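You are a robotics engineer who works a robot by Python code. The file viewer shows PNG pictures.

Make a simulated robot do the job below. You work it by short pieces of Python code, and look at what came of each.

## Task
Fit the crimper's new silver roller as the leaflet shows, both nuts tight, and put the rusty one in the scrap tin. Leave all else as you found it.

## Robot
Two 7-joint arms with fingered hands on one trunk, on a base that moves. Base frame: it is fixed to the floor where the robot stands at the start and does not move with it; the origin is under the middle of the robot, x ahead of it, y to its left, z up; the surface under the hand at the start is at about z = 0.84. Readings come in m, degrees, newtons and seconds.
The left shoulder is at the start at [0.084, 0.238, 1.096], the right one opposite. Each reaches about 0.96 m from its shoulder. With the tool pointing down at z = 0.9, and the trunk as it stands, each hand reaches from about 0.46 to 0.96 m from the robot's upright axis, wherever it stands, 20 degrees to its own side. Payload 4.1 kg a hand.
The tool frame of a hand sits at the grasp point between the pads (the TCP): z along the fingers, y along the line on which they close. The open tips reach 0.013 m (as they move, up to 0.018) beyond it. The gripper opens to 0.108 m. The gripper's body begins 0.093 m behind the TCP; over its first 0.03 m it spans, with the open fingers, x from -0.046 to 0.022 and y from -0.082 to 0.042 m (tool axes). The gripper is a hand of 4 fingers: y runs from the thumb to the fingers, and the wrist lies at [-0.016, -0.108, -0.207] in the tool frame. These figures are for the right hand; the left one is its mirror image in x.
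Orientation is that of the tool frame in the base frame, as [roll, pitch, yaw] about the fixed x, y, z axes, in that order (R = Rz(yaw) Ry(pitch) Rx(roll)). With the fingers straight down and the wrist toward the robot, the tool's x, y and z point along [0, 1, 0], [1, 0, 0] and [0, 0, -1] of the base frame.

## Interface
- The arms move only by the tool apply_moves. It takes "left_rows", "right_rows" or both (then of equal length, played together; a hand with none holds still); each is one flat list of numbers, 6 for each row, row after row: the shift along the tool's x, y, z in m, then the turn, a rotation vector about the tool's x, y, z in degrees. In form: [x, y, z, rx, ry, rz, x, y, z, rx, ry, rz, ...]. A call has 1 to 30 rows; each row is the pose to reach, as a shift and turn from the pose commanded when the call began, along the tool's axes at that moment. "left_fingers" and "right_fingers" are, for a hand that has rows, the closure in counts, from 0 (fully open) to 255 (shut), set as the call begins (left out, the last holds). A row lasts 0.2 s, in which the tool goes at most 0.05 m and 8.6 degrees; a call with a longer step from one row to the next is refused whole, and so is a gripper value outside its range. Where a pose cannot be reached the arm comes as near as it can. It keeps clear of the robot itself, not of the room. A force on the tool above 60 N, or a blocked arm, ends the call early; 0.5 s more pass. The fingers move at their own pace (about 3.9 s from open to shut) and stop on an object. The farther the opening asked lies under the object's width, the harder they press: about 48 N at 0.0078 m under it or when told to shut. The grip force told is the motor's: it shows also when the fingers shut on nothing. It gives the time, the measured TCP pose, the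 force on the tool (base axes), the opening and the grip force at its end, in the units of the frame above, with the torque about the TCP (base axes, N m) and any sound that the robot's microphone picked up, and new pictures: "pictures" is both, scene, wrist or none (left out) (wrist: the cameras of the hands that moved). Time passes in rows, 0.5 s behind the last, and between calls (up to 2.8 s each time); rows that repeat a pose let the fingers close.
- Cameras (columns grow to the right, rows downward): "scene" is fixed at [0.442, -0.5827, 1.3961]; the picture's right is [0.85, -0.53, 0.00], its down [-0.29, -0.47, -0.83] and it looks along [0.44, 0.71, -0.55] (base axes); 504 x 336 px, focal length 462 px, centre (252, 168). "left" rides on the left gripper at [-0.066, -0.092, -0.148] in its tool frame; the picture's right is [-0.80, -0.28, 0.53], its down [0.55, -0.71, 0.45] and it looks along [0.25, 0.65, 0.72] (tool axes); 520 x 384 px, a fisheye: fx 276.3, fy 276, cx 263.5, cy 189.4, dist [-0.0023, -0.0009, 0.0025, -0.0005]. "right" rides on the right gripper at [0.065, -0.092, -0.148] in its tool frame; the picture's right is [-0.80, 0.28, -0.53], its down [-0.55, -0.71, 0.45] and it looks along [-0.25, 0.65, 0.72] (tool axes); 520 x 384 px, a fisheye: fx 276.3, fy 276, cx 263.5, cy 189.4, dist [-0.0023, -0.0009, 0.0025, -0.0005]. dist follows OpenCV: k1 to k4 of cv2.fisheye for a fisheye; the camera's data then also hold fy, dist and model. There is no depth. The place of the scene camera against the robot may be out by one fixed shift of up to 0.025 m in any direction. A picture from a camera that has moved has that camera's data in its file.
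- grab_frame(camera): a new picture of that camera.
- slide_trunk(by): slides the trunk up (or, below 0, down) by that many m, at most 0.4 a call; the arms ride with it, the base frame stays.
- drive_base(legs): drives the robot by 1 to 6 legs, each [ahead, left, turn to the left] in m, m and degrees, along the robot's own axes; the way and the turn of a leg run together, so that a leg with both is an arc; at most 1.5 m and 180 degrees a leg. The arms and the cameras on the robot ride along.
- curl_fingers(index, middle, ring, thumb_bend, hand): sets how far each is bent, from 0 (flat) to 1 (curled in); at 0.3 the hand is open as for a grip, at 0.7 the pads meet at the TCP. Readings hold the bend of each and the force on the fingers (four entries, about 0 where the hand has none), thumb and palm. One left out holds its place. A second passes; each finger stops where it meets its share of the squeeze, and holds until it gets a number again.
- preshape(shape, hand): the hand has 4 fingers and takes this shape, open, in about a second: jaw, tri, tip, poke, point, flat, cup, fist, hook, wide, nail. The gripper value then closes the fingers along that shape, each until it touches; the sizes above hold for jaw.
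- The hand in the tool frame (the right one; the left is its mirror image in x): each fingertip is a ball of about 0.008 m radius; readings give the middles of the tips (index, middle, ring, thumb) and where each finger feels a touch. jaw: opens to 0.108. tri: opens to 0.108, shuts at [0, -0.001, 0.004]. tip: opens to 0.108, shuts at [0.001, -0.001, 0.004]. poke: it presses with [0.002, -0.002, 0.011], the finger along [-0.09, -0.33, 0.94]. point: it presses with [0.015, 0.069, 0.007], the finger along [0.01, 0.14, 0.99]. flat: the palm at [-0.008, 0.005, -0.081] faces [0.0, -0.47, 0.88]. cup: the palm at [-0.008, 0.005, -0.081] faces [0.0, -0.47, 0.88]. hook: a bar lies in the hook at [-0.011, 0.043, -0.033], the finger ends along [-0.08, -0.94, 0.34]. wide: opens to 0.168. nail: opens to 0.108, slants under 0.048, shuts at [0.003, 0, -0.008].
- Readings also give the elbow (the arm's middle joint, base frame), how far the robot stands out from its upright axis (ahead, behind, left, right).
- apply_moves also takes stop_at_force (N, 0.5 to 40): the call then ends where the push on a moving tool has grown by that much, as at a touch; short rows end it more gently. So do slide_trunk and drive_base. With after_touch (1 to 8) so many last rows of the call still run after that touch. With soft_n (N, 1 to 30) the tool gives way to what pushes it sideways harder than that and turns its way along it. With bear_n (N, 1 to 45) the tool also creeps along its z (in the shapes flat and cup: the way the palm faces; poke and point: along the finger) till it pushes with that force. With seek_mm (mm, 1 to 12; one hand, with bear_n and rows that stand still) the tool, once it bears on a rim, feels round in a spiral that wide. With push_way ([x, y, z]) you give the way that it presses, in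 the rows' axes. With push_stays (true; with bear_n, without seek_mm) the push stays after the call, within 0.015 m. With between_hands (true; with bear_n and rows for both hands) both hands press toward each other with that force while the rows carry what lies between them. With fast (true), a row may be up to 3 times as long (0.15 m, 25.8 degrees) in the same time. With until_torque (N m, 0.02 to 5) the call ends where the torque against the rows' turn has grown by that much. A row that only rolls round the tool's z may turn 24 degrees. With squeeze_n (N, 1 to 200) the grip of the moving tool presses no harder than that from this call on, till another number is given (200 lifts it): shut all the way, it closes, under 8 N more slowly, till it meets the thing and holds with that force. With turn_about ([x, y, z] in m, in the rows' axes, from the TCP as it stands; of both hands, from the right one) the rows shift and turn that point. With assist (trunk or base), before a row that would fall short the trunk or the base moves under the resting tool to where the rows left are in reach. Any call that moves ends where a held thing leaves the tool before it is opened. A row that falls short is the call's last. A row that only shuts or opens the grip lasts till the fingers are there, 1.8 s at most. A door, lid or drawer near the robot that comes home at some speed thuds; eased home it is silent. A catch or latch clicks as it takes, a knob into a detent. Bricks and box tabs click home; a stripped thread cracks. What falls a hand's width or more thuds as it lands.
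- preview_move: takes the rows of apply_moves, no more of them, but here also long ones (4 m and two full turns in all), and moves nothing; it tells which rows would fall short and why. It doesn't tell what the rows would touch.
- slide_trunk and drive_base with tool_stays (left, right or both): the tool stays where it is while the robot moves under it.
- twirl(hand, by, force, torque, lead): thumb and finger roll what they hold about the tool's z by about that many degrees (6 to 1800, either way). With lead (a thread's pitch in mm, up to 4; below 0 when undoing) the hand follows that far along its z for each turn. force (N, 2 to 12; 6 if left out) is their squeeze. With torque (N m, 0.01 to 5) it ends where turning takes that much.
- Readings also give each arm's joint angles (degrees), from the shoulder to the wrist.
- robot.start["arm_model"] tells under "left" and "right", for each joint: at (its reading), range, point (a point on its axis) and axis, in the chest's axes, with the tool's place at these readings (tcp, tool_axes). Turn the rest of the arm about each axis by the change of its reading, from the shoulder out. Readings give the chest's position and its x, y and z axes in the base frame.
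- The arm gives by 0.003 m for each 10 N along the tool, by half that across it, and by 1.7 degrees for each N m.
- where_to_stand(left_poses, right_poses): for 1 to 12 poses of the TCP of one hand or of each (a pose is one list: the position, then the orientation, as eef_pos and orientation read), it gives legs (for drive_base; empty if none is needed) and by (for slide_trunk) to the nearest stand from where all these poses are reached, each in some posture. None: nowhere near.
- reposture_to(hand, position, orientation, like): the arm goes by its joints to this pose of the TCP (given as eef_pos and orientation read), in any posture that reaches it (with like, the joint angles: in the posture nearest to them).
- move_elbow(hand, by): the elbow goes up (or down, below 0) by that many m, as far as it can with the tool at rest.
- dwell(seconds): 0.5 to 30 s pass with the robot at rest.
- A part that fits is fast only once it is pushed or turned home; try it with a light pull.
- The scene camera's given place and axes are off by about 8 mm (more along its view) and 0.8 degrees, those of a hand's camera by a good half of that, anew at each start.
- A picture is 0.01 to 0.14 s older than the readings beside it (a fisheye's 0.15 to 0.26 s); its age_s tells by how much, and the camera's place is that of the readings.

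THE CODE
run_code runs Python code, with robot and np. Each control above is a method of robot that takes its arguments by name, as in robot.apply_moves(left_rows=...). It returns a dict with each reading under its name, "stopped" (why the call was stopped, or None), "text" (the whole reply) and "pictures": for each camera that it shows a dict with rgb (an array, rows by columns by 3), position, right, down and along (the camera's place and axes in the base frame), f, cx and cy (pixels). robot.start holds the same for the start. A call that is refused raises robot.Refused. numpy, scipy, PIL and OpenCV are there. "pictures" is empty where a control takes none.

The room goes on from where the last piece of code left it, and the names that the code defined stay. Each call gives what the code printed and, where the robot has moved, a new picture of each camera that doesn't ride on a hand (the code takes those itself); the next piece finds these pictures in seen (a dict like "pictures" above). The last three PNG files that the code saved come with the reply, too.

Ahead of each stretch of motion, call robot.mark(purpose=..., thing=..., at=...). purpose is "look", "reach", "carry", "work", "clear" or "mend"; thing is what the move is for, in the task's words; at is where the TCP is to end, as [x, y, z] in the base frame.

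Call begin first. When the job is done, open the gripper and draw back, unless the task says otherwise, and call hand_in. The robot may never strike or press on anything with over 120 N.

Request:
begin()

```text
The code runs in /workdir/runs/start0.
t: 0.0
left_eef_pos: [0.5284, 0.3715, 1.0595]
left_orientation: [-179.9, 0.1, 90.0]
left_wrist_force: [0.5, -0.2, -0.6]
left_ft_torque: [-0.01, 0.01, 0.0]
left_grip_width: 0.1077
left_grasp_force: 0.0
left_shape: jaw
left_bend: [0.3, 0.3, 0.3, 0.3]
left_finger forces: [0.0, 0.1, 0.1, 0.0, 0.0, 0.1]
left_fingertips: [[-0.0089, 0.061, 0.0042], [0.0101, 0.0623, 0.0034], [0.0284, 0.0622, -0.0001], [0.0069, -0.0613, 0.0017]]
left_joint angles: [38.4, 80.2, -4.3, 133.7, 77.5, -96.2, 54.2]
left_elbow: [0.2166, 0.5988, 1.083]
right_eef_pos: [0.5214, -0.0743, 0.9721]
right_orientation: [-180.0, 0.0, 90.0]
right_wrist_force: [0.2, -0.3, -0.7]
right_ft_torque: [0.02, 0.02, 0.02]
right_grip_width: 0.108
right_grasp_force: 0.1
right_shape: jaw
right_bend: [0.3, 0.3, 0.3, 0.3]
right_finger forces: [0.0, 0.0, 0.0, 0.1, 0.0, 0.0]
right_fingertips: [[0.0089, 0.0611, 0.0035], [-0.0103, 0.0622, 0.0036], [-0.028, 0.062, 0.0004], [-0.0071, -0.0612, 0.0022]]
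right_joint angles: [84.1, 51.2, -56.5, 121.3, -115.0, 98.2, -97.5]
right_elbow: [0.4255, -0.4202, 1.1502]
trunk travel left (down, up): [-0.598, 0.342]
robot x, y, heading: [-0.0011, 0.0032, -0.1]
stands out: [0.61, 0.289, 0.678, 0.492]
chest position: [0.0045, -0.0001, 1.0896]
chest axes: [[1.0, 0.0, -0.0037], [0.0, 1.0, -0.0011], [0.0037, 0.0011, 1.0]]
at 0 s; pictures: scene
```

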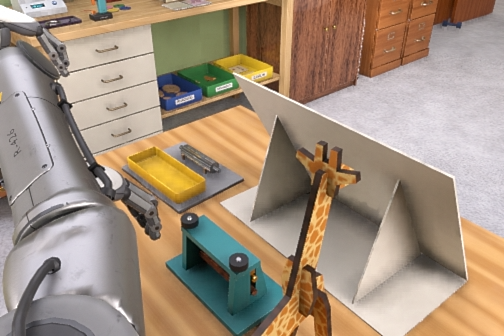

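```python
from PIL import Image
import cv2, json
print(robot.start.keys())
print(robot.start['arm_model'])
def save(p,name,s=2):
    im=Image.fromarray(p['rgb']); im=im.resize((im.width*s,im.height*s),Image.LANCZOS); im.save(name)
P={}
for c in ['scene','left','right']:
    r=robot.grab_frame(camera=c)
    p=r['pictures'][c]; P[c]=p
    print({k:v for k,v in p.items() if k!='rgb'})
    save(p,c+'0.png',3 if c=='scene' else 2)
```

```text
dict_keys(['stopped', 'text', 't', 'left_eef_pos', 'left_orientation', 'left_wrist_force', 'left_ft_torque', 'left_grip_width', 'left_grasp_force', 'left_shape', 'left_bend', 'left_finger forces', 'left_fingertips', 'left_joint angles', 'left_elbow', 'right_eef_pos', 'right_orientation', 'right_wrist_force', 'right_ft_torque', 'right_grip_width', 'right_grasp_force', 'right_shape', 'right_bend', 'right_finger forces', 'right_fingertips', 'right_joint angles', 'right_elbow', 'trunk travel left (down, up)', 'robot x, y, heading', 'stands out', 'chest position', 'chest axes', 'pictures', 'arm_model'])
{'left': {'at': [38.44, 80.23, -4.29, 133.72, 77.45, -96.18, 54.18], 'range': [[-66.0, 170.0], [-23.0, 147.0], [-147.0, 147.0], [2.0, 144.0], [-164.0, 164.0], [-115.0, 115.0], [-172.0, 172.0]], 'point': [[0.066, 0.1645, 0.0007], [0.0795, 0.2366, 0.0054], [0.1119, 0.3465, -0.0031], [0.2134, 0.5966, -0.006], [0.2798, 0.5288, 0.0502], [0.4112, 0.386, 0.1805], [0.4445, 0.386, 0.1368]], 'axis': [[0.0011, -0.955, -0.2966], [0.7811, -0.1844, 0.5965], [-0.2821, -0.9565, 0.0738], [0.497, -0.2115, -0.8416], [-0.3981, 0.8062, -0.4377], [-0.6447, -0.5853, -0.4918], [-0.606, -0.0009, 0.7955]], 'slides': [False, False, False, False, False, False, False], 'tcp': [0.5205, 0.37, -0.0259], 'tool_axes': [[-0.0006, 1.0, 0.0007], [1.0, 0.0006, 0.0052], [0.0052, 0.0007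, -1.0]]}, 'right': {'at': [84.07, 51.18, -56.46, 121.27, -115.02, 98.2, -97.54], 'range': [[-66.0, 170.0], [-23.0, 147.0], [-147.0, 147.0], [2.0, 144.0], [-164.0, 164.0], [-115.0, 115.0], [-172.0, 172.0]], 'point': [[0.066, -0.1669, 0.0004], [0.0876, -0.2347, 0.019], [0.1823, -0.299, 0.0288], [0.4196, -0.4234, 0.0606], [0.4521, -0.3216, 0.0878], [0.4043, -0.0928, 0.0919], [0.4377, -0.0928, 0.0482]], 'axis': [[-0.0011, -0.9557, 0.2945], [-0.0998, -0.2929, -0.9509], [0.8244, -0.5594, 0.0858], [-0.2246, -0.1843, 0.9569], [0.0161, 0.9811, 0.1928], [-0.7879, 0.1312, -0.6017], [0.607, 0.0008, -0.7947]], 'slides': [False, False, False, False, False, False, False], 'tcp': [0.5139, -0.0765, -0.1144], 'tool_axes': [[-0.0006, 1.0, 0.0006], [1.0, 0.0006, 0.0066], [0.0066, 0.0006, -1.0]]}}
{'position': array([ 0.442 , -0.5827,  1.3961]), 'right': array([ 0.8472, -0.5313,  0.    ]), 'down': array([-0.293 , -0.4673, -0.8341]), 'along': array([ 0.4432,  0.7067, -0.5516]), 'f': 461.6, 'cx': 252.0, 'cy': 168.0, 'age_s': 0.111}
{'position': array([0.4356, 0.306 , 1.2084]), 'right': array([-0.2833, -0.7997, -0.5294]), 'down': array([-0.7076,  0.5469, -0.4475]), 'along': array([ 0.6474,  0.2478, -0.7207]), 'f': 276.3, 'cx': 263.5, 'cy': 189.4, 'fy': 276.0, 'dist': array([-0.0023, -0.0009,  0.0025, -0.0005]), 'model': 'fisheye', 'age_s': 0.246}
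{'position': array([ 0.4288, -0.0093,  1.119 ]), 'right': array([ 0.2842, -0.7962,  0.5341]), 'down': array([-0.7059, -0.5508, -0.4454]), 'along': array([ 0.6488, -0.2504, -0.7186]), 'f': 276.3, 'cx': 263.5, 'cy': 189.4, 'fy': 276.0, 'dist': array([-0.0023, -0.0009,  0.0025, -0.0005]), 'model': 'fisheye', 'age_s': 0.184}
at 0 s; pictures: scene0.png, left0.png, right0.png
```

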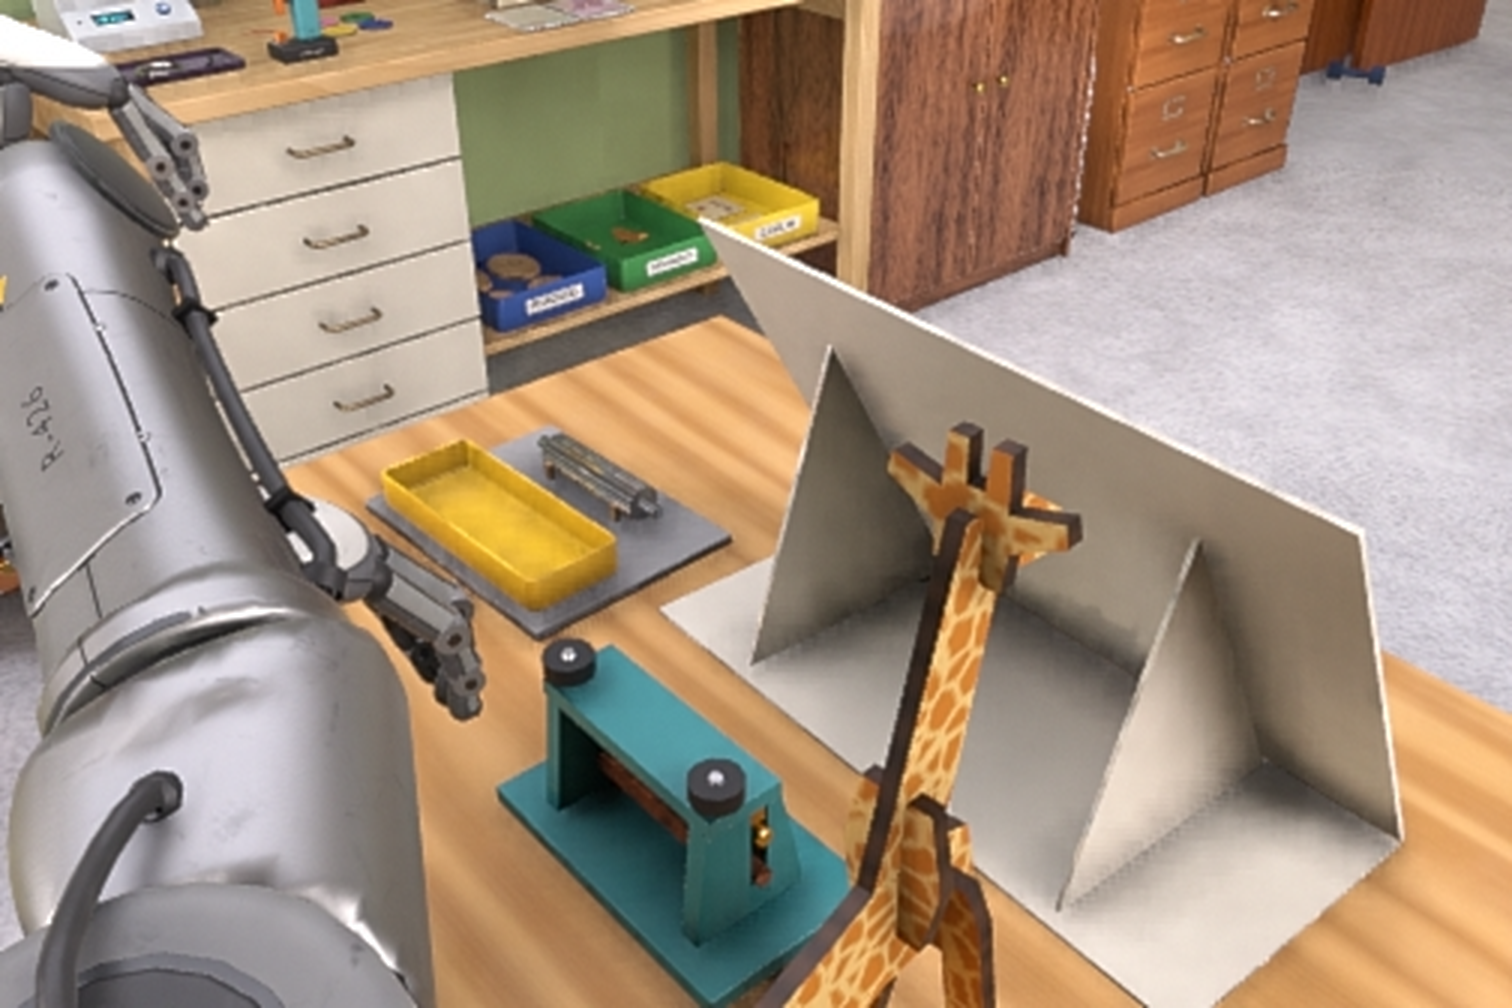

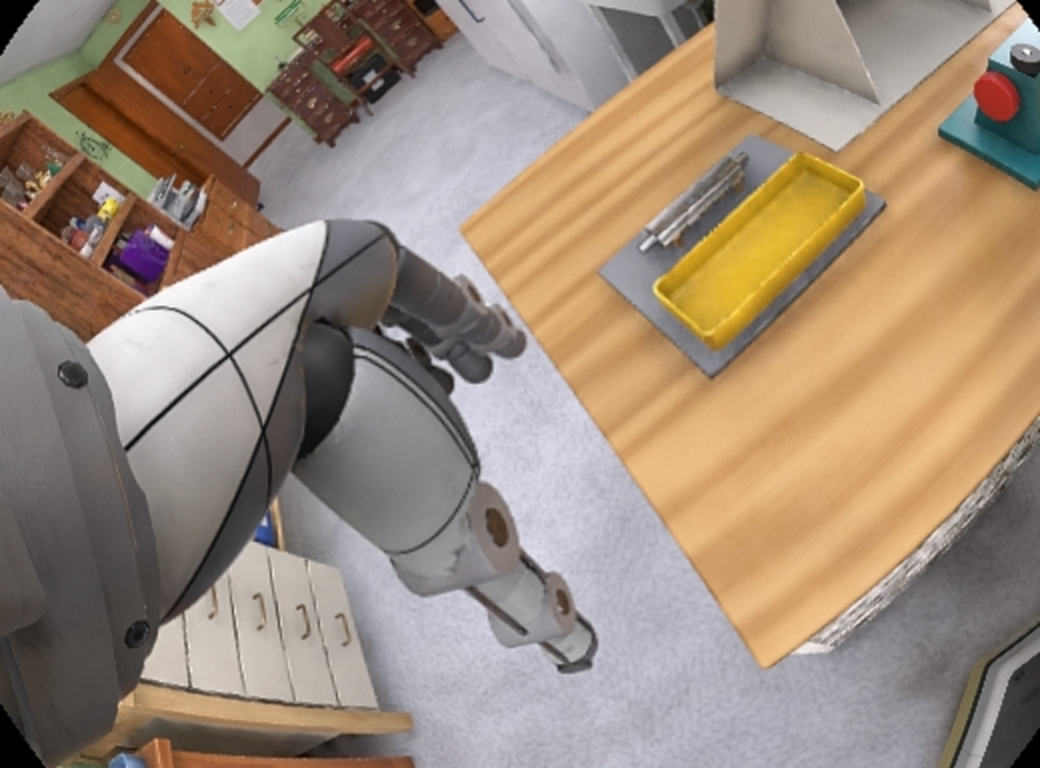

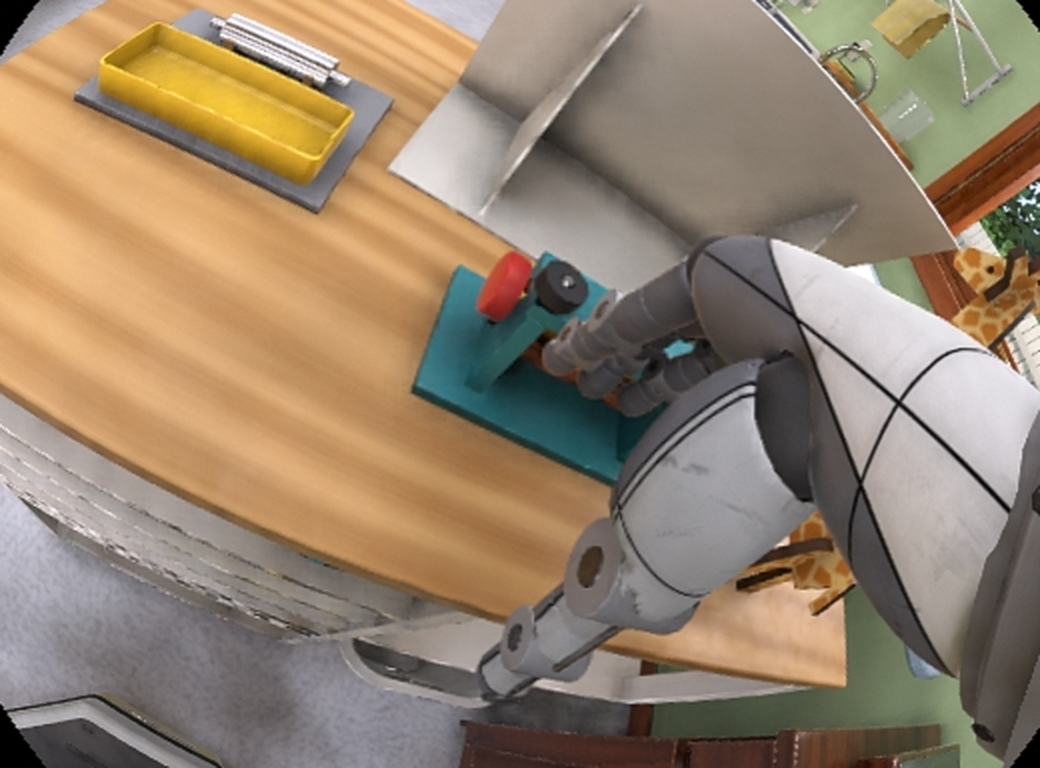

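```python
from scipy.spatial.transform import Rotation as Rot
def ray(p,u,v):
    if p.get('model')=='fisheye':
        K=np.array([[p['f'],0,p['cx']],[0,p['fy'],p['cy']],[0,0,1.]])
        x=(u-p['cx'])/p['f']; y=(v-p['cy'])/p['fy']
        td=np.hypot(x,y); th=td; k=p['dist']
        for i in range(10):
            th=td/(1+k[0]*th**2+k[1]*th**4+k[2]*th**6+k[3]*th**8)
        s=np.sin(th)/max(td,1e-9)
        d=np.array([x*s,y*s,np.cos(th)])
    else:
        d=np.array([(u-p['cx'])/p['f'],(v-p['cy'])/p['f'],1.])
    w=d[0]*np.array(p['right'])+d[1]*np.array(p['down'])+d[2]*np.array(p['along'])
    return np.array(p['position']),w/np.linalg.norm(w)
def onz(p,u,v,z):
    o,d=ray(p,u,v); return o+d*(z-o[2])/d[2]
def proj(p,X):
    X=np.asarray(X,float); d=X-np.array(p['position'])
    x=d@np.array(p['right']); y=d@np.array(p['down']); z=d@np.array(p['along'])
    if p.get('model')=='fisheye':
        r=np.hypot(x,y); th=np.arctan2(r,z); k=p['dist']
        td=th*(1+k[0]*th**2+k[1]*th**4+k[2]*th**6+k[3]*th**8)
        s=td/np.maximum(r,1e-9)
        return np.stack([p['cx']+p['f']*x*s,p['cy']+p['fy']*y*s],-1)
    return np.stack([p['cx']+p['f']*x/z,p['cy']+p['f']*y/z],-1)
def tri(*obs):
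    A=np.zeros((3,3)); b=np.zeros(3); L=[]
    for p,u,v in obs:
        o,d=ray(p,u,v); M=np.eye(3)-np.outer(d,d); A+=M; b+=M@o; L.append((o,M))
    X=np.linalg.solve(A,b)
    return X,[float(np.linalg.norm(M@(X-o))) for o,M in L]
np.set_printoptions(precision=4,suppress=True)
S,L0,R0=P['scene'],P['left'],P['right']
print('mat near-right corner',tri((S,537/3,636/3),(L0,886/2,203/2),(R0,316/2,210/2)))
print('mat far-right',tri((S,731/3,538/3),(L0,752/2,134/2),(R0,393/2,98/2)))
print('mat near-left',tri((S,366/3,503/3),(L0,711/2,377/2),(R0,75/2,95/2)))
print('stand near-left',tri((S,661/3,609/3),(L0,838/2,150/2),(R0,389/2,169/2)))
print('nut L',tri((S,569/3,655/3),(L0,1027/2,54/2),(R0,568/2,282/2)))
print('base near-left',tri((S,498/3,788/3),(R0,413/2,387/2)))
for n,(u,v) in dict(standfarright=(1401,843),standnl=(661,609),tablefl=(722,315),tr1=(752,664),tr2=(1060,908),tr2b=(1262,760)).items(): print(n,onz(S,u/3,v/3,0.84))
print('stand far-left',tri((L0,716/2,88/2),(R0,460/2,80/2)))
print('top right',tri((S,1360/3,532/3),(R0,957/2,247/2)))
print('tri1 top',tri((S,832/3,347/3),(R0,641/2,5/2)))
print('tri2 top',tri((S,1199/3,540/3),(R0,857/2,205/2)))
for n,(u,v) in dict(tfl=(461,231),tnl=(765,667)).items(): print(n,onz(L0,u/2,v/2,0.84))
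for n,(u,v) in dict(tnr=(845,686),gf1=(740,585),gf2=(815,610)).items(): print(n,onz(R0,u/2,v/2,0.84))
```

```text
mat near-right corner (array([0.6952, 0.0802, 0.8413]), [0.006146560249084767, 0.004405343108984487, 0.002970423494841032])
mat far-right (array([0.8583, 0.1108, 0.8445]), [0.010178776700060056, 0.004544083457507258, 0.006467187720800415])
mat near-left (array([0.6546, 0.2941, 0.8406]), [0.008053007083130205, 0.00512275127343245, 0.005356898239842962])
stand near-left (array([0.7769, 0.0647, 0.8409]), [0.007077459491800428, 0.004204687638055804, 0.003614245530941844])
nut L (array([ 0.6547, -0.0696,  0.9459]), [0.004364095949649713, 0.0025187685766381316, 0.002333728886145975])
base near-left (array([ 0.6157, -0.0399,  0.8451]), [0.002047648646377576, 0.002047648646377426])
standfarright [ 1.0057 -0.329   0.84  ]
standnl [0.7702 0.0574 0.84  ]
tablefl [1.0294 0.4126 0.84  ]
tr1 [ 0.7912 -0.0212  0.84  ]
tr2 [ 0.8223 -0.2653  0.84  ]
tr2b [ 0.9924 -0.2469  0.84  ]
stand far-left (array([0.9589, 0.0882, 0.8526]), [4.2340914823850985e-06, 4.234091482429124e-06])
top right (array([ 0.8601, -0.3411,  1.1033]), [0.0016960121070248866, 0.001696012107024396])
tri1 top (array([ 0.8508, -0.0106,  1.0434]), [0.00453639334381888, 0.004536393343818892])
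tri2 top (array([ 0.879 , -0.2577,  1.0457]), [0.0036993414851956108, 0.0036993414851955383])
tfl [1.043  0.4412 0.84  ]
tnl [0.4539 0.3576 0.84  ]
tnr [ 0.5822 -0.547   0.84  ]
gf1 [ 0.6263 -0.348   0.84  ]
gf2 [ 0.6457 -0.4733  0.84  ]
at 0 s; pictures: none, as the robot has not moved
```

```python
def grab(c,n=6):
    acc=[]
    for i in range(n):
        p=robot.grab_frame(camera=c)['pictures'][c]; acc.append(p['rgb'].astype(np.float32))
    p=dict(p); p['rgb']=np.clip(np.mean(acc,0)+.5,0,255).astype(np.uint8); return p
def crop(p,box,name,s=8,gamma=1.0,grid=False):
    a=p['rgb']
    if gamma!=1: a=(255*(a/255.)**gamma).astype(np.uint8)
    im=Image.fromarray(a).crop(box); im=im.resize((im.width*s,im.height*s),Image.BICUBIC)
    if name: im.save(name)
    return im
S=grab('scene'); L0=grab('left'); R0=grab('right')
crop(S,(155,200,300,336),'a.png',8,0.7)
crop(R0,(190,110,370,260),'b.png',7,0.7)
crop(L0,(290,0,520,200),'c.png',6,0.8)
print(robot.grab_frame(camera='scene')['text'])
```

```text
taken
at 0 s; pictures: a.png, b.png, c.png
```

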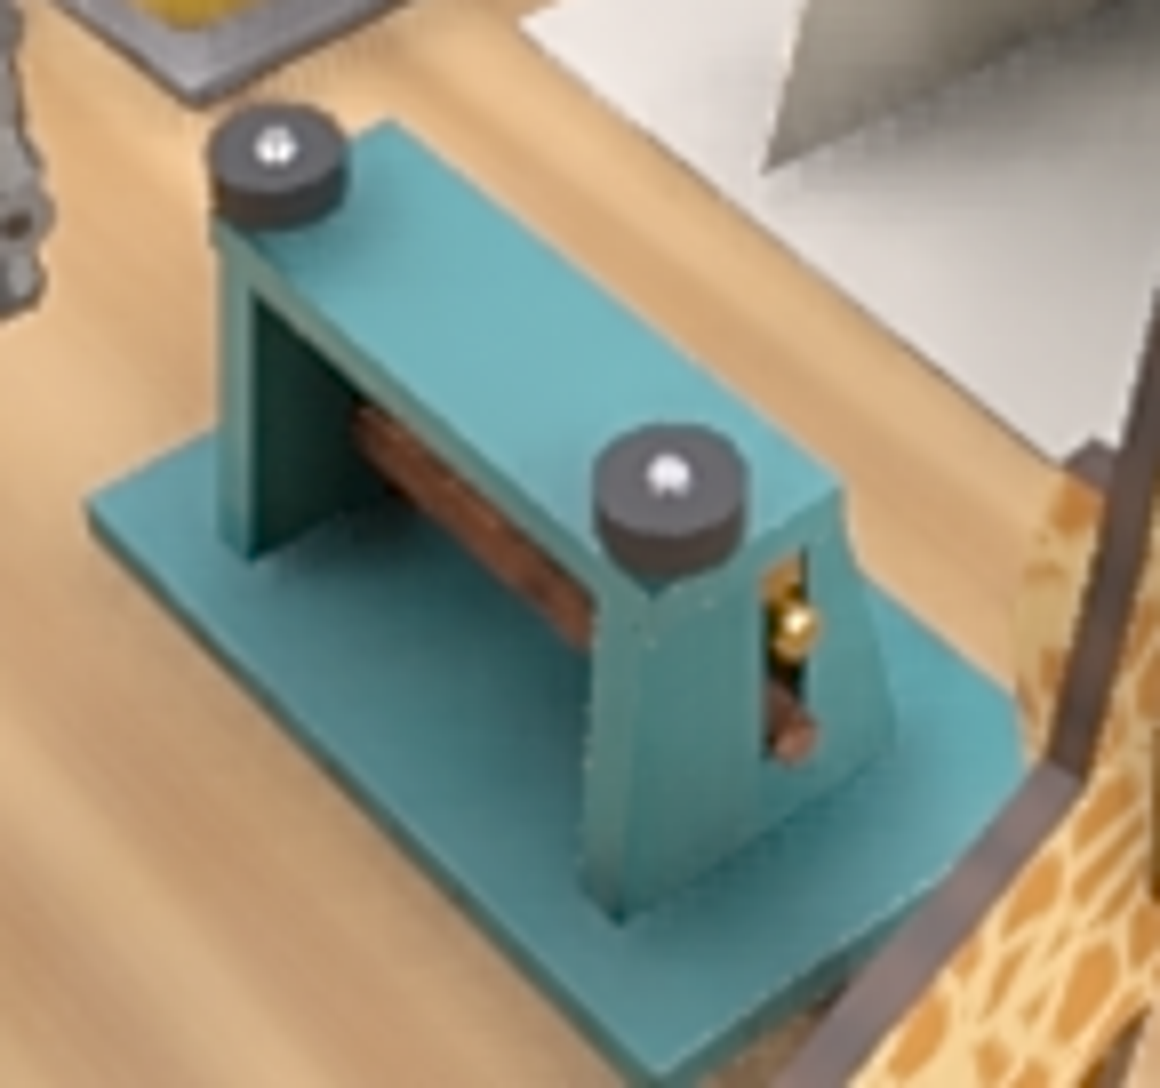

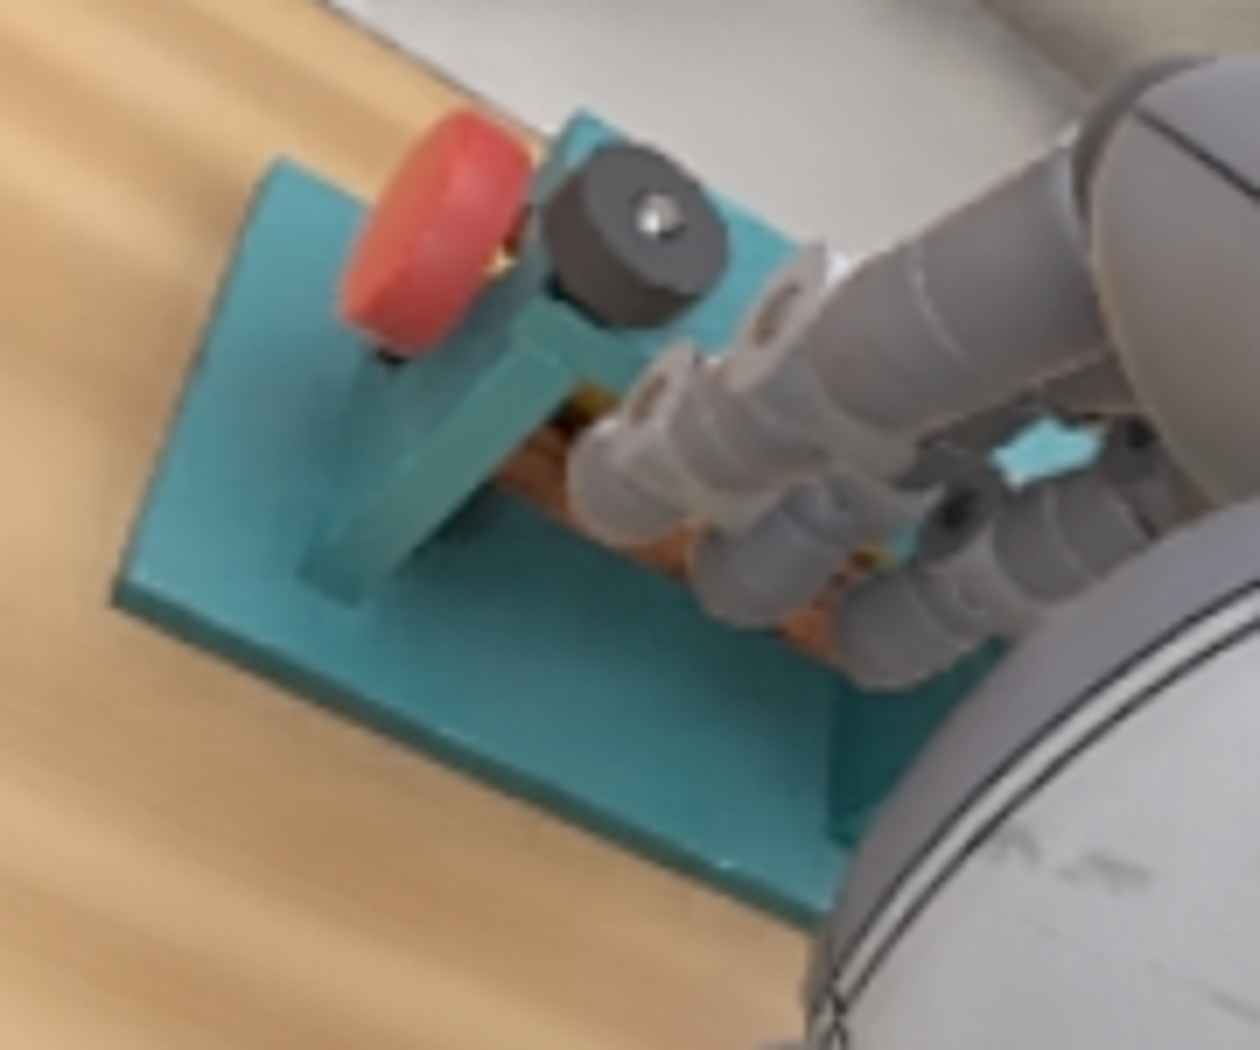

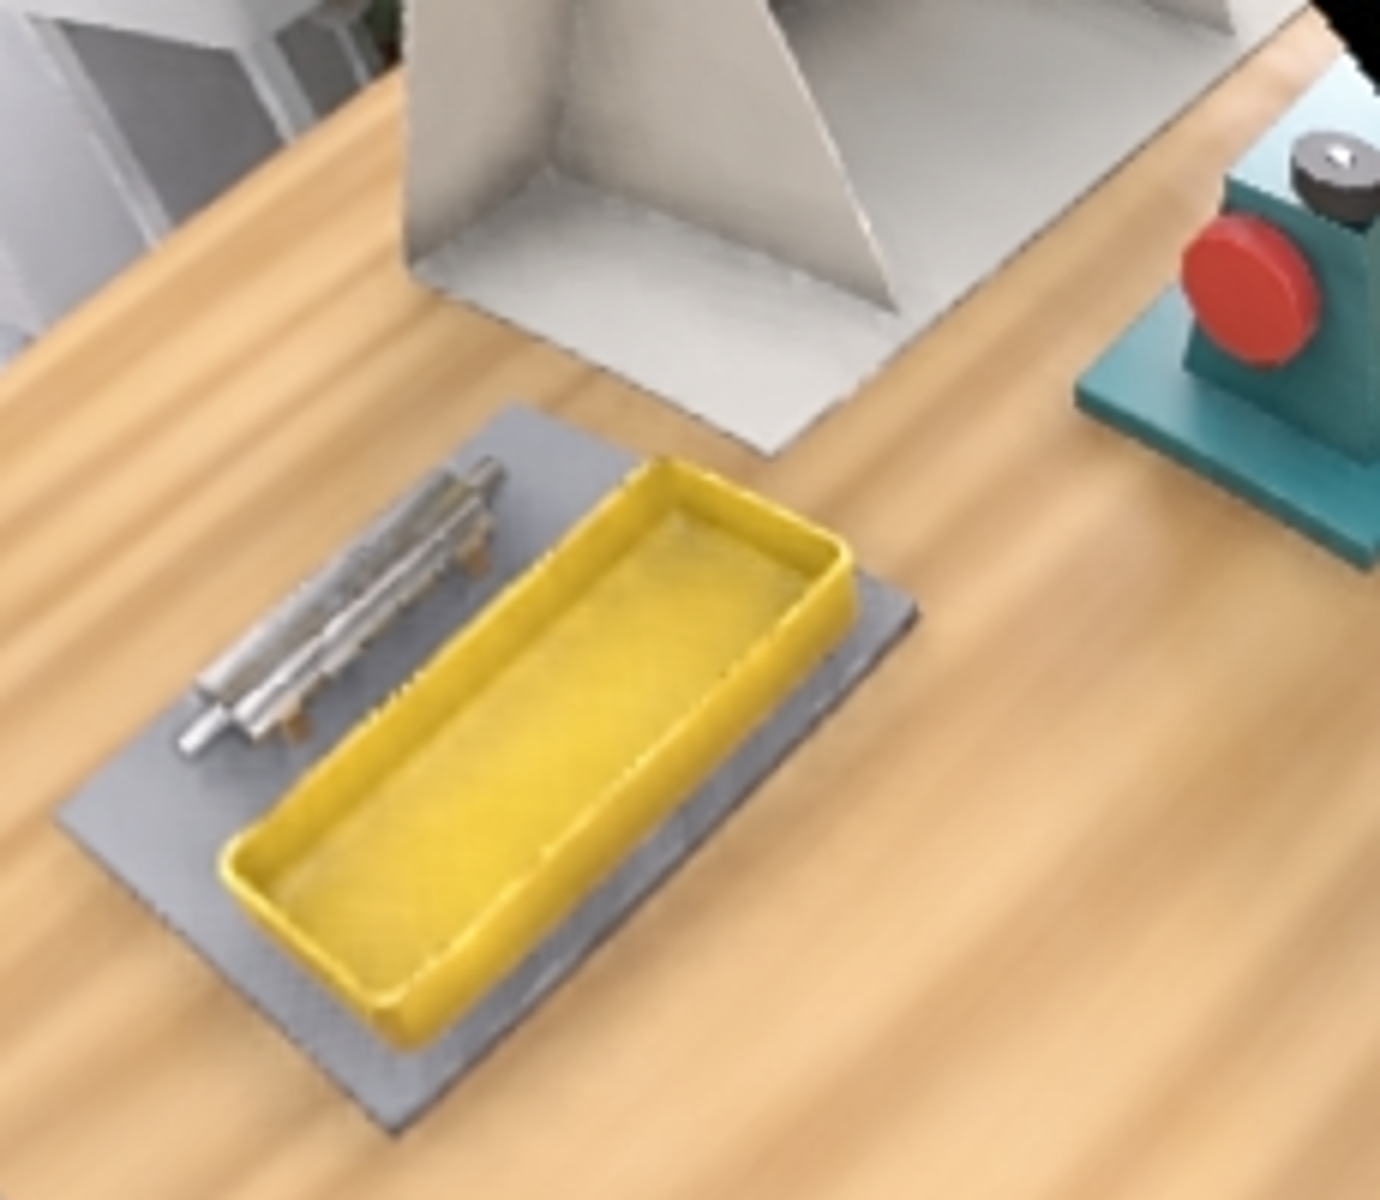

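```python
AM=robot.start['arm_model']
st=robot.start
def fk(hand,q,chest_p=None,chest_R=None):
    m=AM[hand]
    if chest_p is None: chest_p=np.array(st['chest position']); 
    if chest_R is None: chest_R=np.array(st['chest axes']).T
    R=np.eye(3); t=np.zeros(3); pts=[]
    for i in range(7):
        a=np.array(m['axis'][i]); a/=np.linalg.norm(a); p=np.array(m['point'][i])
        pts.append(chest_R@(R@p+t)+chest_p)
        Ri=Rot.from_rotvec(a*np.radians(q[i]-m['at'][i])).as_matrix()
        t=R@(p-Ri@p)+t; R=R@Ri
    return chest_R@(R@np.array(m['tcp'])+t)+chest_p, chest_R@R@np.array(m['tool_axes']).T, np.array(pts)
for h in ['left','right']:
    print(fk(h,st[h+'_joint angles']))
print('giraffe horn',tri((S,966/3,428/3),(R0,1012/2,250/2)))
print('giraffe nose',tri((S,1030/3,495/3),(R0,958/2,255/2)))
CAM={'left':(np.array([-0.066,-0.092,-0.148]),np.array([[-0.80,-0.28,0.53],[0.55,-0.71,0.45],[0.25,0.65,0.72]])),
     'right':(np.array([0.065,-0.092,-0.148]),np.array([[-0.80,0.28,-0.53],[-0.55,-0.71,0.45],[-0.25,0.65,0.72]]))}
def camat(hand,p,R):
    o,A=CAM[hand]; d=dict(L0); d['position']=p+R@o; d['right']=R@A[0]; d['down']=R@A[1]; d['along']=R@A[2]; return d
board=np.array([[0.955,0.088,0.845],[1.01,-0.325,0.845],[0.86,-0.341,1.103],[0.806,0.07,1.103]])
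crop(S,(230,120,400,336),'a.png',5)
crop(R0,(340,90,520,350),'b.png',4)
```

```text
(array([0.5248, 0.3698, 1.0608]), array([[-0.0008,  1.    , -0.0004],
       [ 1.    ,  0.0009, -0.0013],
       [-0.0013, -0.0004, -1.    ]]), array([[0.0705, 0.1644, 1.0899],
       [0.084 , 0.2365, 1.0944],
       [0.1164, 0.3464, 1.0856],
       [0.2179, 0.5965, 1.0819],
       [0.2846, 0.5288, 1.1379],
       [0.4166, 0.3862, 1.2678],
       [0.4497, 0.3861, 1.2239]]))
(array([ 0.5178, -0.0768,  0.9733]), array([[-0.0004,  1.    ,  0.0029],
       [ 1.    ,  0.0004, -0.0008],
       [-0.0008,  0.0029, -1.    ]]), array([[ 0.0705, -0.167 ,  1.0899],
       [ 0.0922, -0.2348,  1.1085],
       [ 0.1869, -0.2991,  1.1181],
       [ 0.4243, -0.4235,  1.1493],
       [ 0.4568, -0.3216,  1.1762],
       [ 0.409 , -0.0928,  1.1801],
       [ 0.4422, -0.0929,  1.1363]]))
giraffe horn (array([ 0.7295, -0.2643,  1.1445]), [0.003783949251470543, 0.003783949251470475])
giraffe nose (array([ 0.761 , -0.2681,  1.1081]), [0.0031055422764789745, 0.003105542276478854])
at 0 s; pictures: a.png, b.png
```

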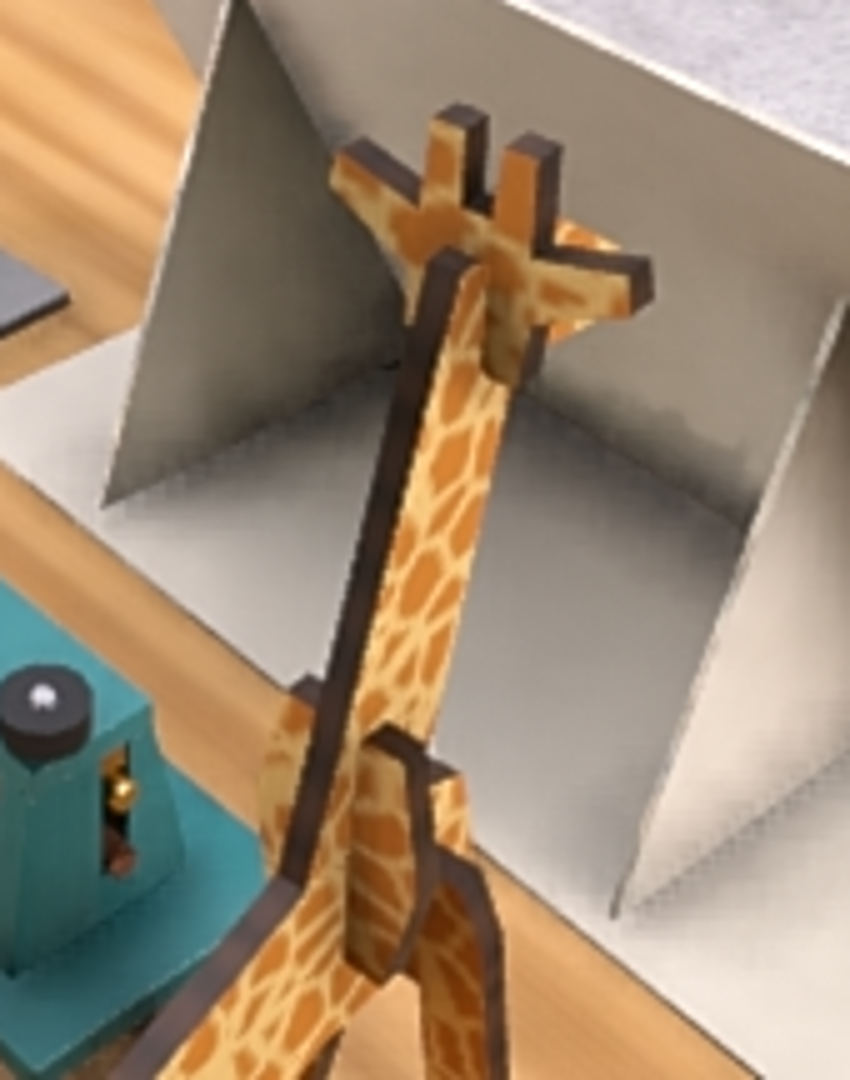

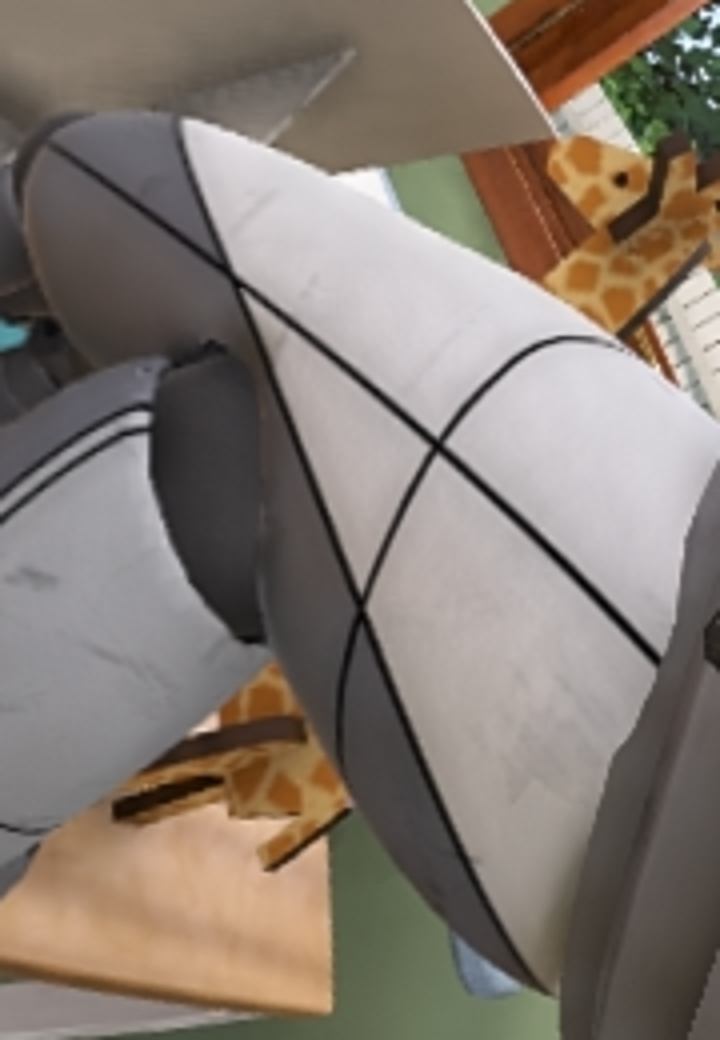

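```python
from scipy.optimize import minimize
print('base front',onz(L0,985/2,655/2,0.3),onz(R0,100/2,695/2,0.3),onz(R0,10/2,712/2,0.3))
print('dresser',onz(R0,463/2,722/2,0),onz(R0,900/2,725/2,0),'bin',onz(R0,345/2,645/2,0.3),'under',onz(R0,30/2,510/2,0),onz(R0,300/2,640/2,0))
gu,gv=np.meshgrid(np.linspace(0.03,.97,5),np.linspace(0.03,.97,4))
G=(board[0]+gu.reshape(-1,1)*(board[1]-board[0])+gv.reshape(-1,1)*(board[3]-board[0]))
nb=np.cross(board[1]-board[0],board[3]-board[0]); nb/=np.linalg.norm(nb); nb*=np.sign(nb[2]); print(nb)
rng=np.array(AM['left']['range']); q0=np.array(st['left_joint angles'])
def dboard(X):
    a=board[1]-board[0]; b=board[3]-board[0]
    s=np.clip((X-board[0])@a/(a@a),0,1); t=np.clip((X-board[0])@b/(b@b),0,1)
    return np.linalg.norm(X-board[0]-s[:,None]*a-t[:,None]*b,axis=1)
def view(x,dx,yaw,verbose=False):
    Rz=Rot.from_euler('z',yaw,degrees=True).as_matrix()
    p,R,pts=fk('left',x[:7]*100,np.array([0.0045+dx,0,1.0896+x[7]]),Rz)
    c=camat('left',p,R); uv=proj(c,G); d=c['position']-G; D=np.linalg.norm(d,axis=1)
    res=276*(d@nb)/D**2/1000
    pen=np.sum(np.maximum(0,15-uv[:,1])**2+np.maximum(0,uv[:,1]-370)**2+np.maximum(0,uv[:,0]-500)**2+np.maximum(0,np.minimum(300-uv[:,0],uv[:,1]-100))**2)*1e-4
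    hp=p+np.array([[0,0.07,0],[0,-0.07,0],[0,0,-0.1]])@R.T
    ap=np.array([pts[3]+(pts[5]-pts[3])*s for s in np.linspace(0,1,5)]+[pts[6],c['position']])
    pen+=100*np.sum(np.maximum(0,0.10-dboard(hp))**2)+100*np.sum(np.maximum(0,0.15-dboard(ap))**2)+100*np.sum(np.maximum(0,0.98-hp[:,2])**2)
    if verbose: print(dx,yaw,'q',(x[:7]*100).round(),'trunk',round(x[7],3),'tcp',p,Rot.from_matrix(R).as_euler('xyz',degrees=True).round(),'cam',c['position'],'res',res.min().round(2),res.mean().round(2),'pen',round(pen,4)); return p,R
    return -(res.min()+res.mean())/2+pen+0.002*np.sum((x[:7]-q0/100)**2)
bnds=[((a+12)/100,(b-12)/100) for a,b in rng]+[(0,0.32)]; bnds[3]=(0.22,1.3)
sol={}
for dx,yaw in [(0,0),(0.1,0),(0,-30),(0.1,-25)]:
    best=None
    for k in range(4):
        x0=np.r_[np.array([90,10,0,30,70,-40,50])/100+np.random.randn(7)*0.3*(k>0),0.2]
        r=minimize(view,x0,args=(dx,yaw),bounds=bnds,method='L-BFGS-B',options=dict(maxiter=120))
        if best is None or r.fun<best.fun: best=r
    sol[dx,yaw]=(best.x,)+view(best.x,dx,yaw,True)
```

```text
base front [0.3093 0.1273 0.3   ] [0.2934 0.085  0.3   ] [0.1911 0.1849 0.3   ]
dresser [ 0.5309 -0.5536  0.    ] [ 0.9662 -2.8253  0.    ] bin [ 0.5396 -0.1886  0.3   ] under [0.455  0.4163 0.    ] [ 0.546 -0.169  0.   ]
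[0.8568 0.1141 0.5028]
0 0 q [ 87.  19. -56.  22.  83. -87.  91.] trunk 0.259 tcp [0.8387 0.115  1.1521] [-134.    7.  163.] cam [0.8944 0.1424 1.3278] res 0.12 0.3 pen 0.0006
0.1 0 q [ 89.  14. -53.  22.  85. -64. -12.] trunk 0.21 tcp [0.9663 0.0474 1.1141] [-177.    8.   55.] cam [0.8738 0.0593 1.2754] res 0.12 0.36 pen 0.0007
0 -30 q [  87.   39.  -48.   24.  107. -103.   90.] trunk 0.32 tcp [ 0.8078 -0.1793  1.3345] [-106.    3.  141.] cam [ 0.9276 -0.1258  1.4668] res 0.17 0.3 pen 0.0069
0.1 -25 q [-54. 135.  55.  79. 129. -67.  99.] trunk 0.041 tcp [0.8914 0.1474 1.1293] [-133.   19.  156.] cam [0.917  0.1851 1.31  ] res 0.13 0.31 pen 0.0002
at 0 s; pictures: none, as the robot has not moved
```

```python
def fkv(hand,Q):
    m=AM[hand]; N=len(Q); R=np.tile(np.eye(3),(N,1,1)); t=np.zeros((N,3)); pts=[]
    for i in range(7):
        a=np.array(m['axis'][i]); a/=np.linalg.norm(a); p=np.array(m['point'][i])
        pts.append(R@p+t)
        Ri=Rot.from_rotvec(a[None]*np.radians(Q[:,i:i+1]-m['at'][i])).as_matrix()
        t=np.einsum('nij,nj->ni',R,p-Ri@p)+t; R=R@Ri
    return R@np.array(m['tcp'])+t,R@np.array(m['tool_axes']).T,np.stack(pts,1)
def costv(X,dx,yaw):
    Rz=Rot.from_euler('z',yaw,degrees=True).as_matrix()
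    p,R,pts=fkv('left',X[:,:7]*100); off=np.c_[np.full(len(X),0.0045+dx),np.zeros(len(X)),1.0896+X[:,7]]
    p=p@Rz.T+off; R=Rz@R; pts=pts@Rz.T+off[:,None]
    o,A=CAM['left']; c=p+R@o; d=G[None]-c[:,None]; D=np.linalg.norm(d,axis=2)
    dc=np.einsum('ngi,nij->ngj',d,R)@A.T; r=np.hypot(dc[...,0],dc[...,1]); th=np.arctan2(r,dc[...,2])
    u=263.5+276*th*dc[...,0]/r; v=189.4+276*th*dc[...,1]/r
    res=-0.276*(d@nb)/D**2
    pen=np.sum(np.maximum(0,15-v)**2+np.maximum(0,v-370)**2+np.maximum(0,u-500)**2+np.maximum(0,np.minimum(290-u,v-100))**2+np.maximum(0,276*th-280)**2,1)*1e-4
    hp=p[:,None]+np.einsum('nij,kj->nki',R,np.array([[0,0.07,0],[0,-0.07,0],[0,0,-0.1]]))
    ap=np.stack([pts[:,3]+(pts[:,5]-pts[:,3])*s for s in np.linspace(0,1,5)]+[pts[:,6],c],1)
    pen+=100*np.sum(np.maximum(0,0.09-dboard(hp.reshape(-1,3)).reshape(len(X),-1))**2,1)+100*np.sum(np.maximum(0,0.15-dboard(ap.reshape(-1,3)).reshape(len(X),-1))**2,1)+100*np.sum(np.maximum(0,0.98-hp[...,2])**2,1)
    return -(res.min(1)+res.mean(1))/2+pen+0.01*np.sum((X[:,:7]-q0/100)**2,1)
B=np.array(bnds); B[3]=(0.18,1.3)
for dx,yaw in [(0,0),(0.1,0),(0,-30),(0.08,-20),(0.08,-35)]:
    best=(1e9,None)
    for rep in range(3):
        X=B[:,0]+np.random.rand(20000,8)*(B[:,1]-B[:,0])
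        for it in range(40):
            c=costv(X,dx,yaw); i=np.argsort(c)[:(60 if it else 60)]; E=X[i]
            if c[i[0]]<best[0]: best=(c[i[0]],E[0].copy())
            X=np.clip(np.r_[E,E[np.random.randint(0,20,1500)]+np.random.multivariate_normal(np.zeros(8),np.cov(E.T)*0.3+1e-5*np.eye(8),1500)],B[:,0],B[:,1])
    sol[dx,yaw]=(best[1],)+view(best[1],dx,yaw,True)
```

```text
0 0 q [  86.   10.  -35.   23.   86. -103.  144.] trunk 0.236 tcp [ 0.7674 -0.0326  1.1377] [-124.  -27. -162.] cam [0.8696 0.0763 1.249 ] res 0.11 0.36 pen 0.0357
0.1 0 q [ 84.  24. -52.  27.  94. -99.  86.] trunk 0.198 tcp [0.8814 0.12   1.1039] [-119.    0.  156.] cam [0.976  0.1704 1.2564] res 0.16 0.4 pen 0.0418
0 -30 q [  84.   42.  -80.   29.  130. -103.  159.] trunk 0.32 tcp [ 0.8166 -0.1021  1.1997] [-145.  -35. -147.] cam [ 0.939  -0.0094  1.3053] res 0.19 0.45 pen 0.0207
0.08 -20 q [  89.   34.  -83.   34.  135. -103.  160.] trunk 0.32 tcp [ 0.8423 -0.0968  1.2157] [-144.  -38. -151.] cam [ 0.9743 -0.0072  1.3122] res 0.22 0.48 pen 0.0202
0.08 -35 q [ 70.  54. -36.  29.  84. -88. -11.] trunk 0.191 tcp [0.9849 0.0365 1.0799] [-159.   19.   56.] cam [0.9554 0.049  1.2635] res 0.19 0.5 pen 0.0174
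at 0 s; pictures: none, as the robot has not moved
```

```python
robot.mark(purpose='look',thing='leaflet',at=[0.68,0.05,1.31])
r=robot.slide_trunk(by=0.25); print(r['stopped'])
r=robot.drive_base(legs=[[0.04,0.01,-30]]); st=r; print(r['text'])
L1=grab('left'); R1=grab('right'); save(L1,'l.png'); save(R1,'r.png')
```

```text
None
t: 5.9
left_eef_pos: [0.6856, 0.0556, 1.3107]
left_orientation: [-179.9, 0.2, 59.8]
left_wrist_force: [-0.3, 0.0, -0.2]
left_ft_torque: [0.01, 0.0, -0.02]
left_grip_width: 0.1077
left_grasp_force: 0.1
left_shape: jaw
left_bend: [0.3, 0.3, 0.3, 0.3]
left_finger forces: [0.0, 0.1, 0.0, 0.0, 0.0, 0.1]
left_fingertips: [[-0.0089, 0.061, 0.0042], [0.0101, 0.0623, 0.0034], [0.0284, 0.0622, -0.0001], [0.0069, -0.0613, 0.0017]]
left_joint angles: [38.2, 80.2, -4.0, 133.8, 77.6, -96.3, 54.2]
left_elbow: [0.5275, 0.4065, 1.3341]
right_eef_pos: [0.4538, -0.3244, 1.2242]
right_orientation: [-180.0, 0.3, 59.9]
right_wrist_force: [0.4, -0.2, -0.7]
right_ft_torque: [-0.02, -0.02, 0.02]
right_grip_width: 0.108
right_grasp_force: 0.0
right_shape: jaw
right_bend: [0.3, 0.3, 0.3, 0.3]
right_finger forces: [0.0, 0.2, 0.0, 0.1, 0.1, 0.1]
right_fingertips: [[0.0089, 0.0611, 0.0035], [-0.0103, 0.0622, 0.0036], [-0.028, 0.062, 0.0004], [-0.0071, -0.0612, 0.0022]]
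right_joint angles: [84.0, 51.1, -56.4, 121.4, -115.0, 98.4, -97.5]
right_elbow: [0.1939, -0.5785, 1.3992]
trunk travel left (down, up): [-0.848, 0.092]
robot x, y, heading: [0.0398, 0.0004, -30.0]
stands out: [0.609, 0.289, 0.679, 0.491]
chest position: [0.0464, -0.0016, 1.3413]
chest axes: [[0.8642, -0.5031, -0.0031], [0.5031, 0.8642, -0.0018], [0.0036, 0.0, 1.0]]
at 6 s; pictures: scene, l.png, r.png
```

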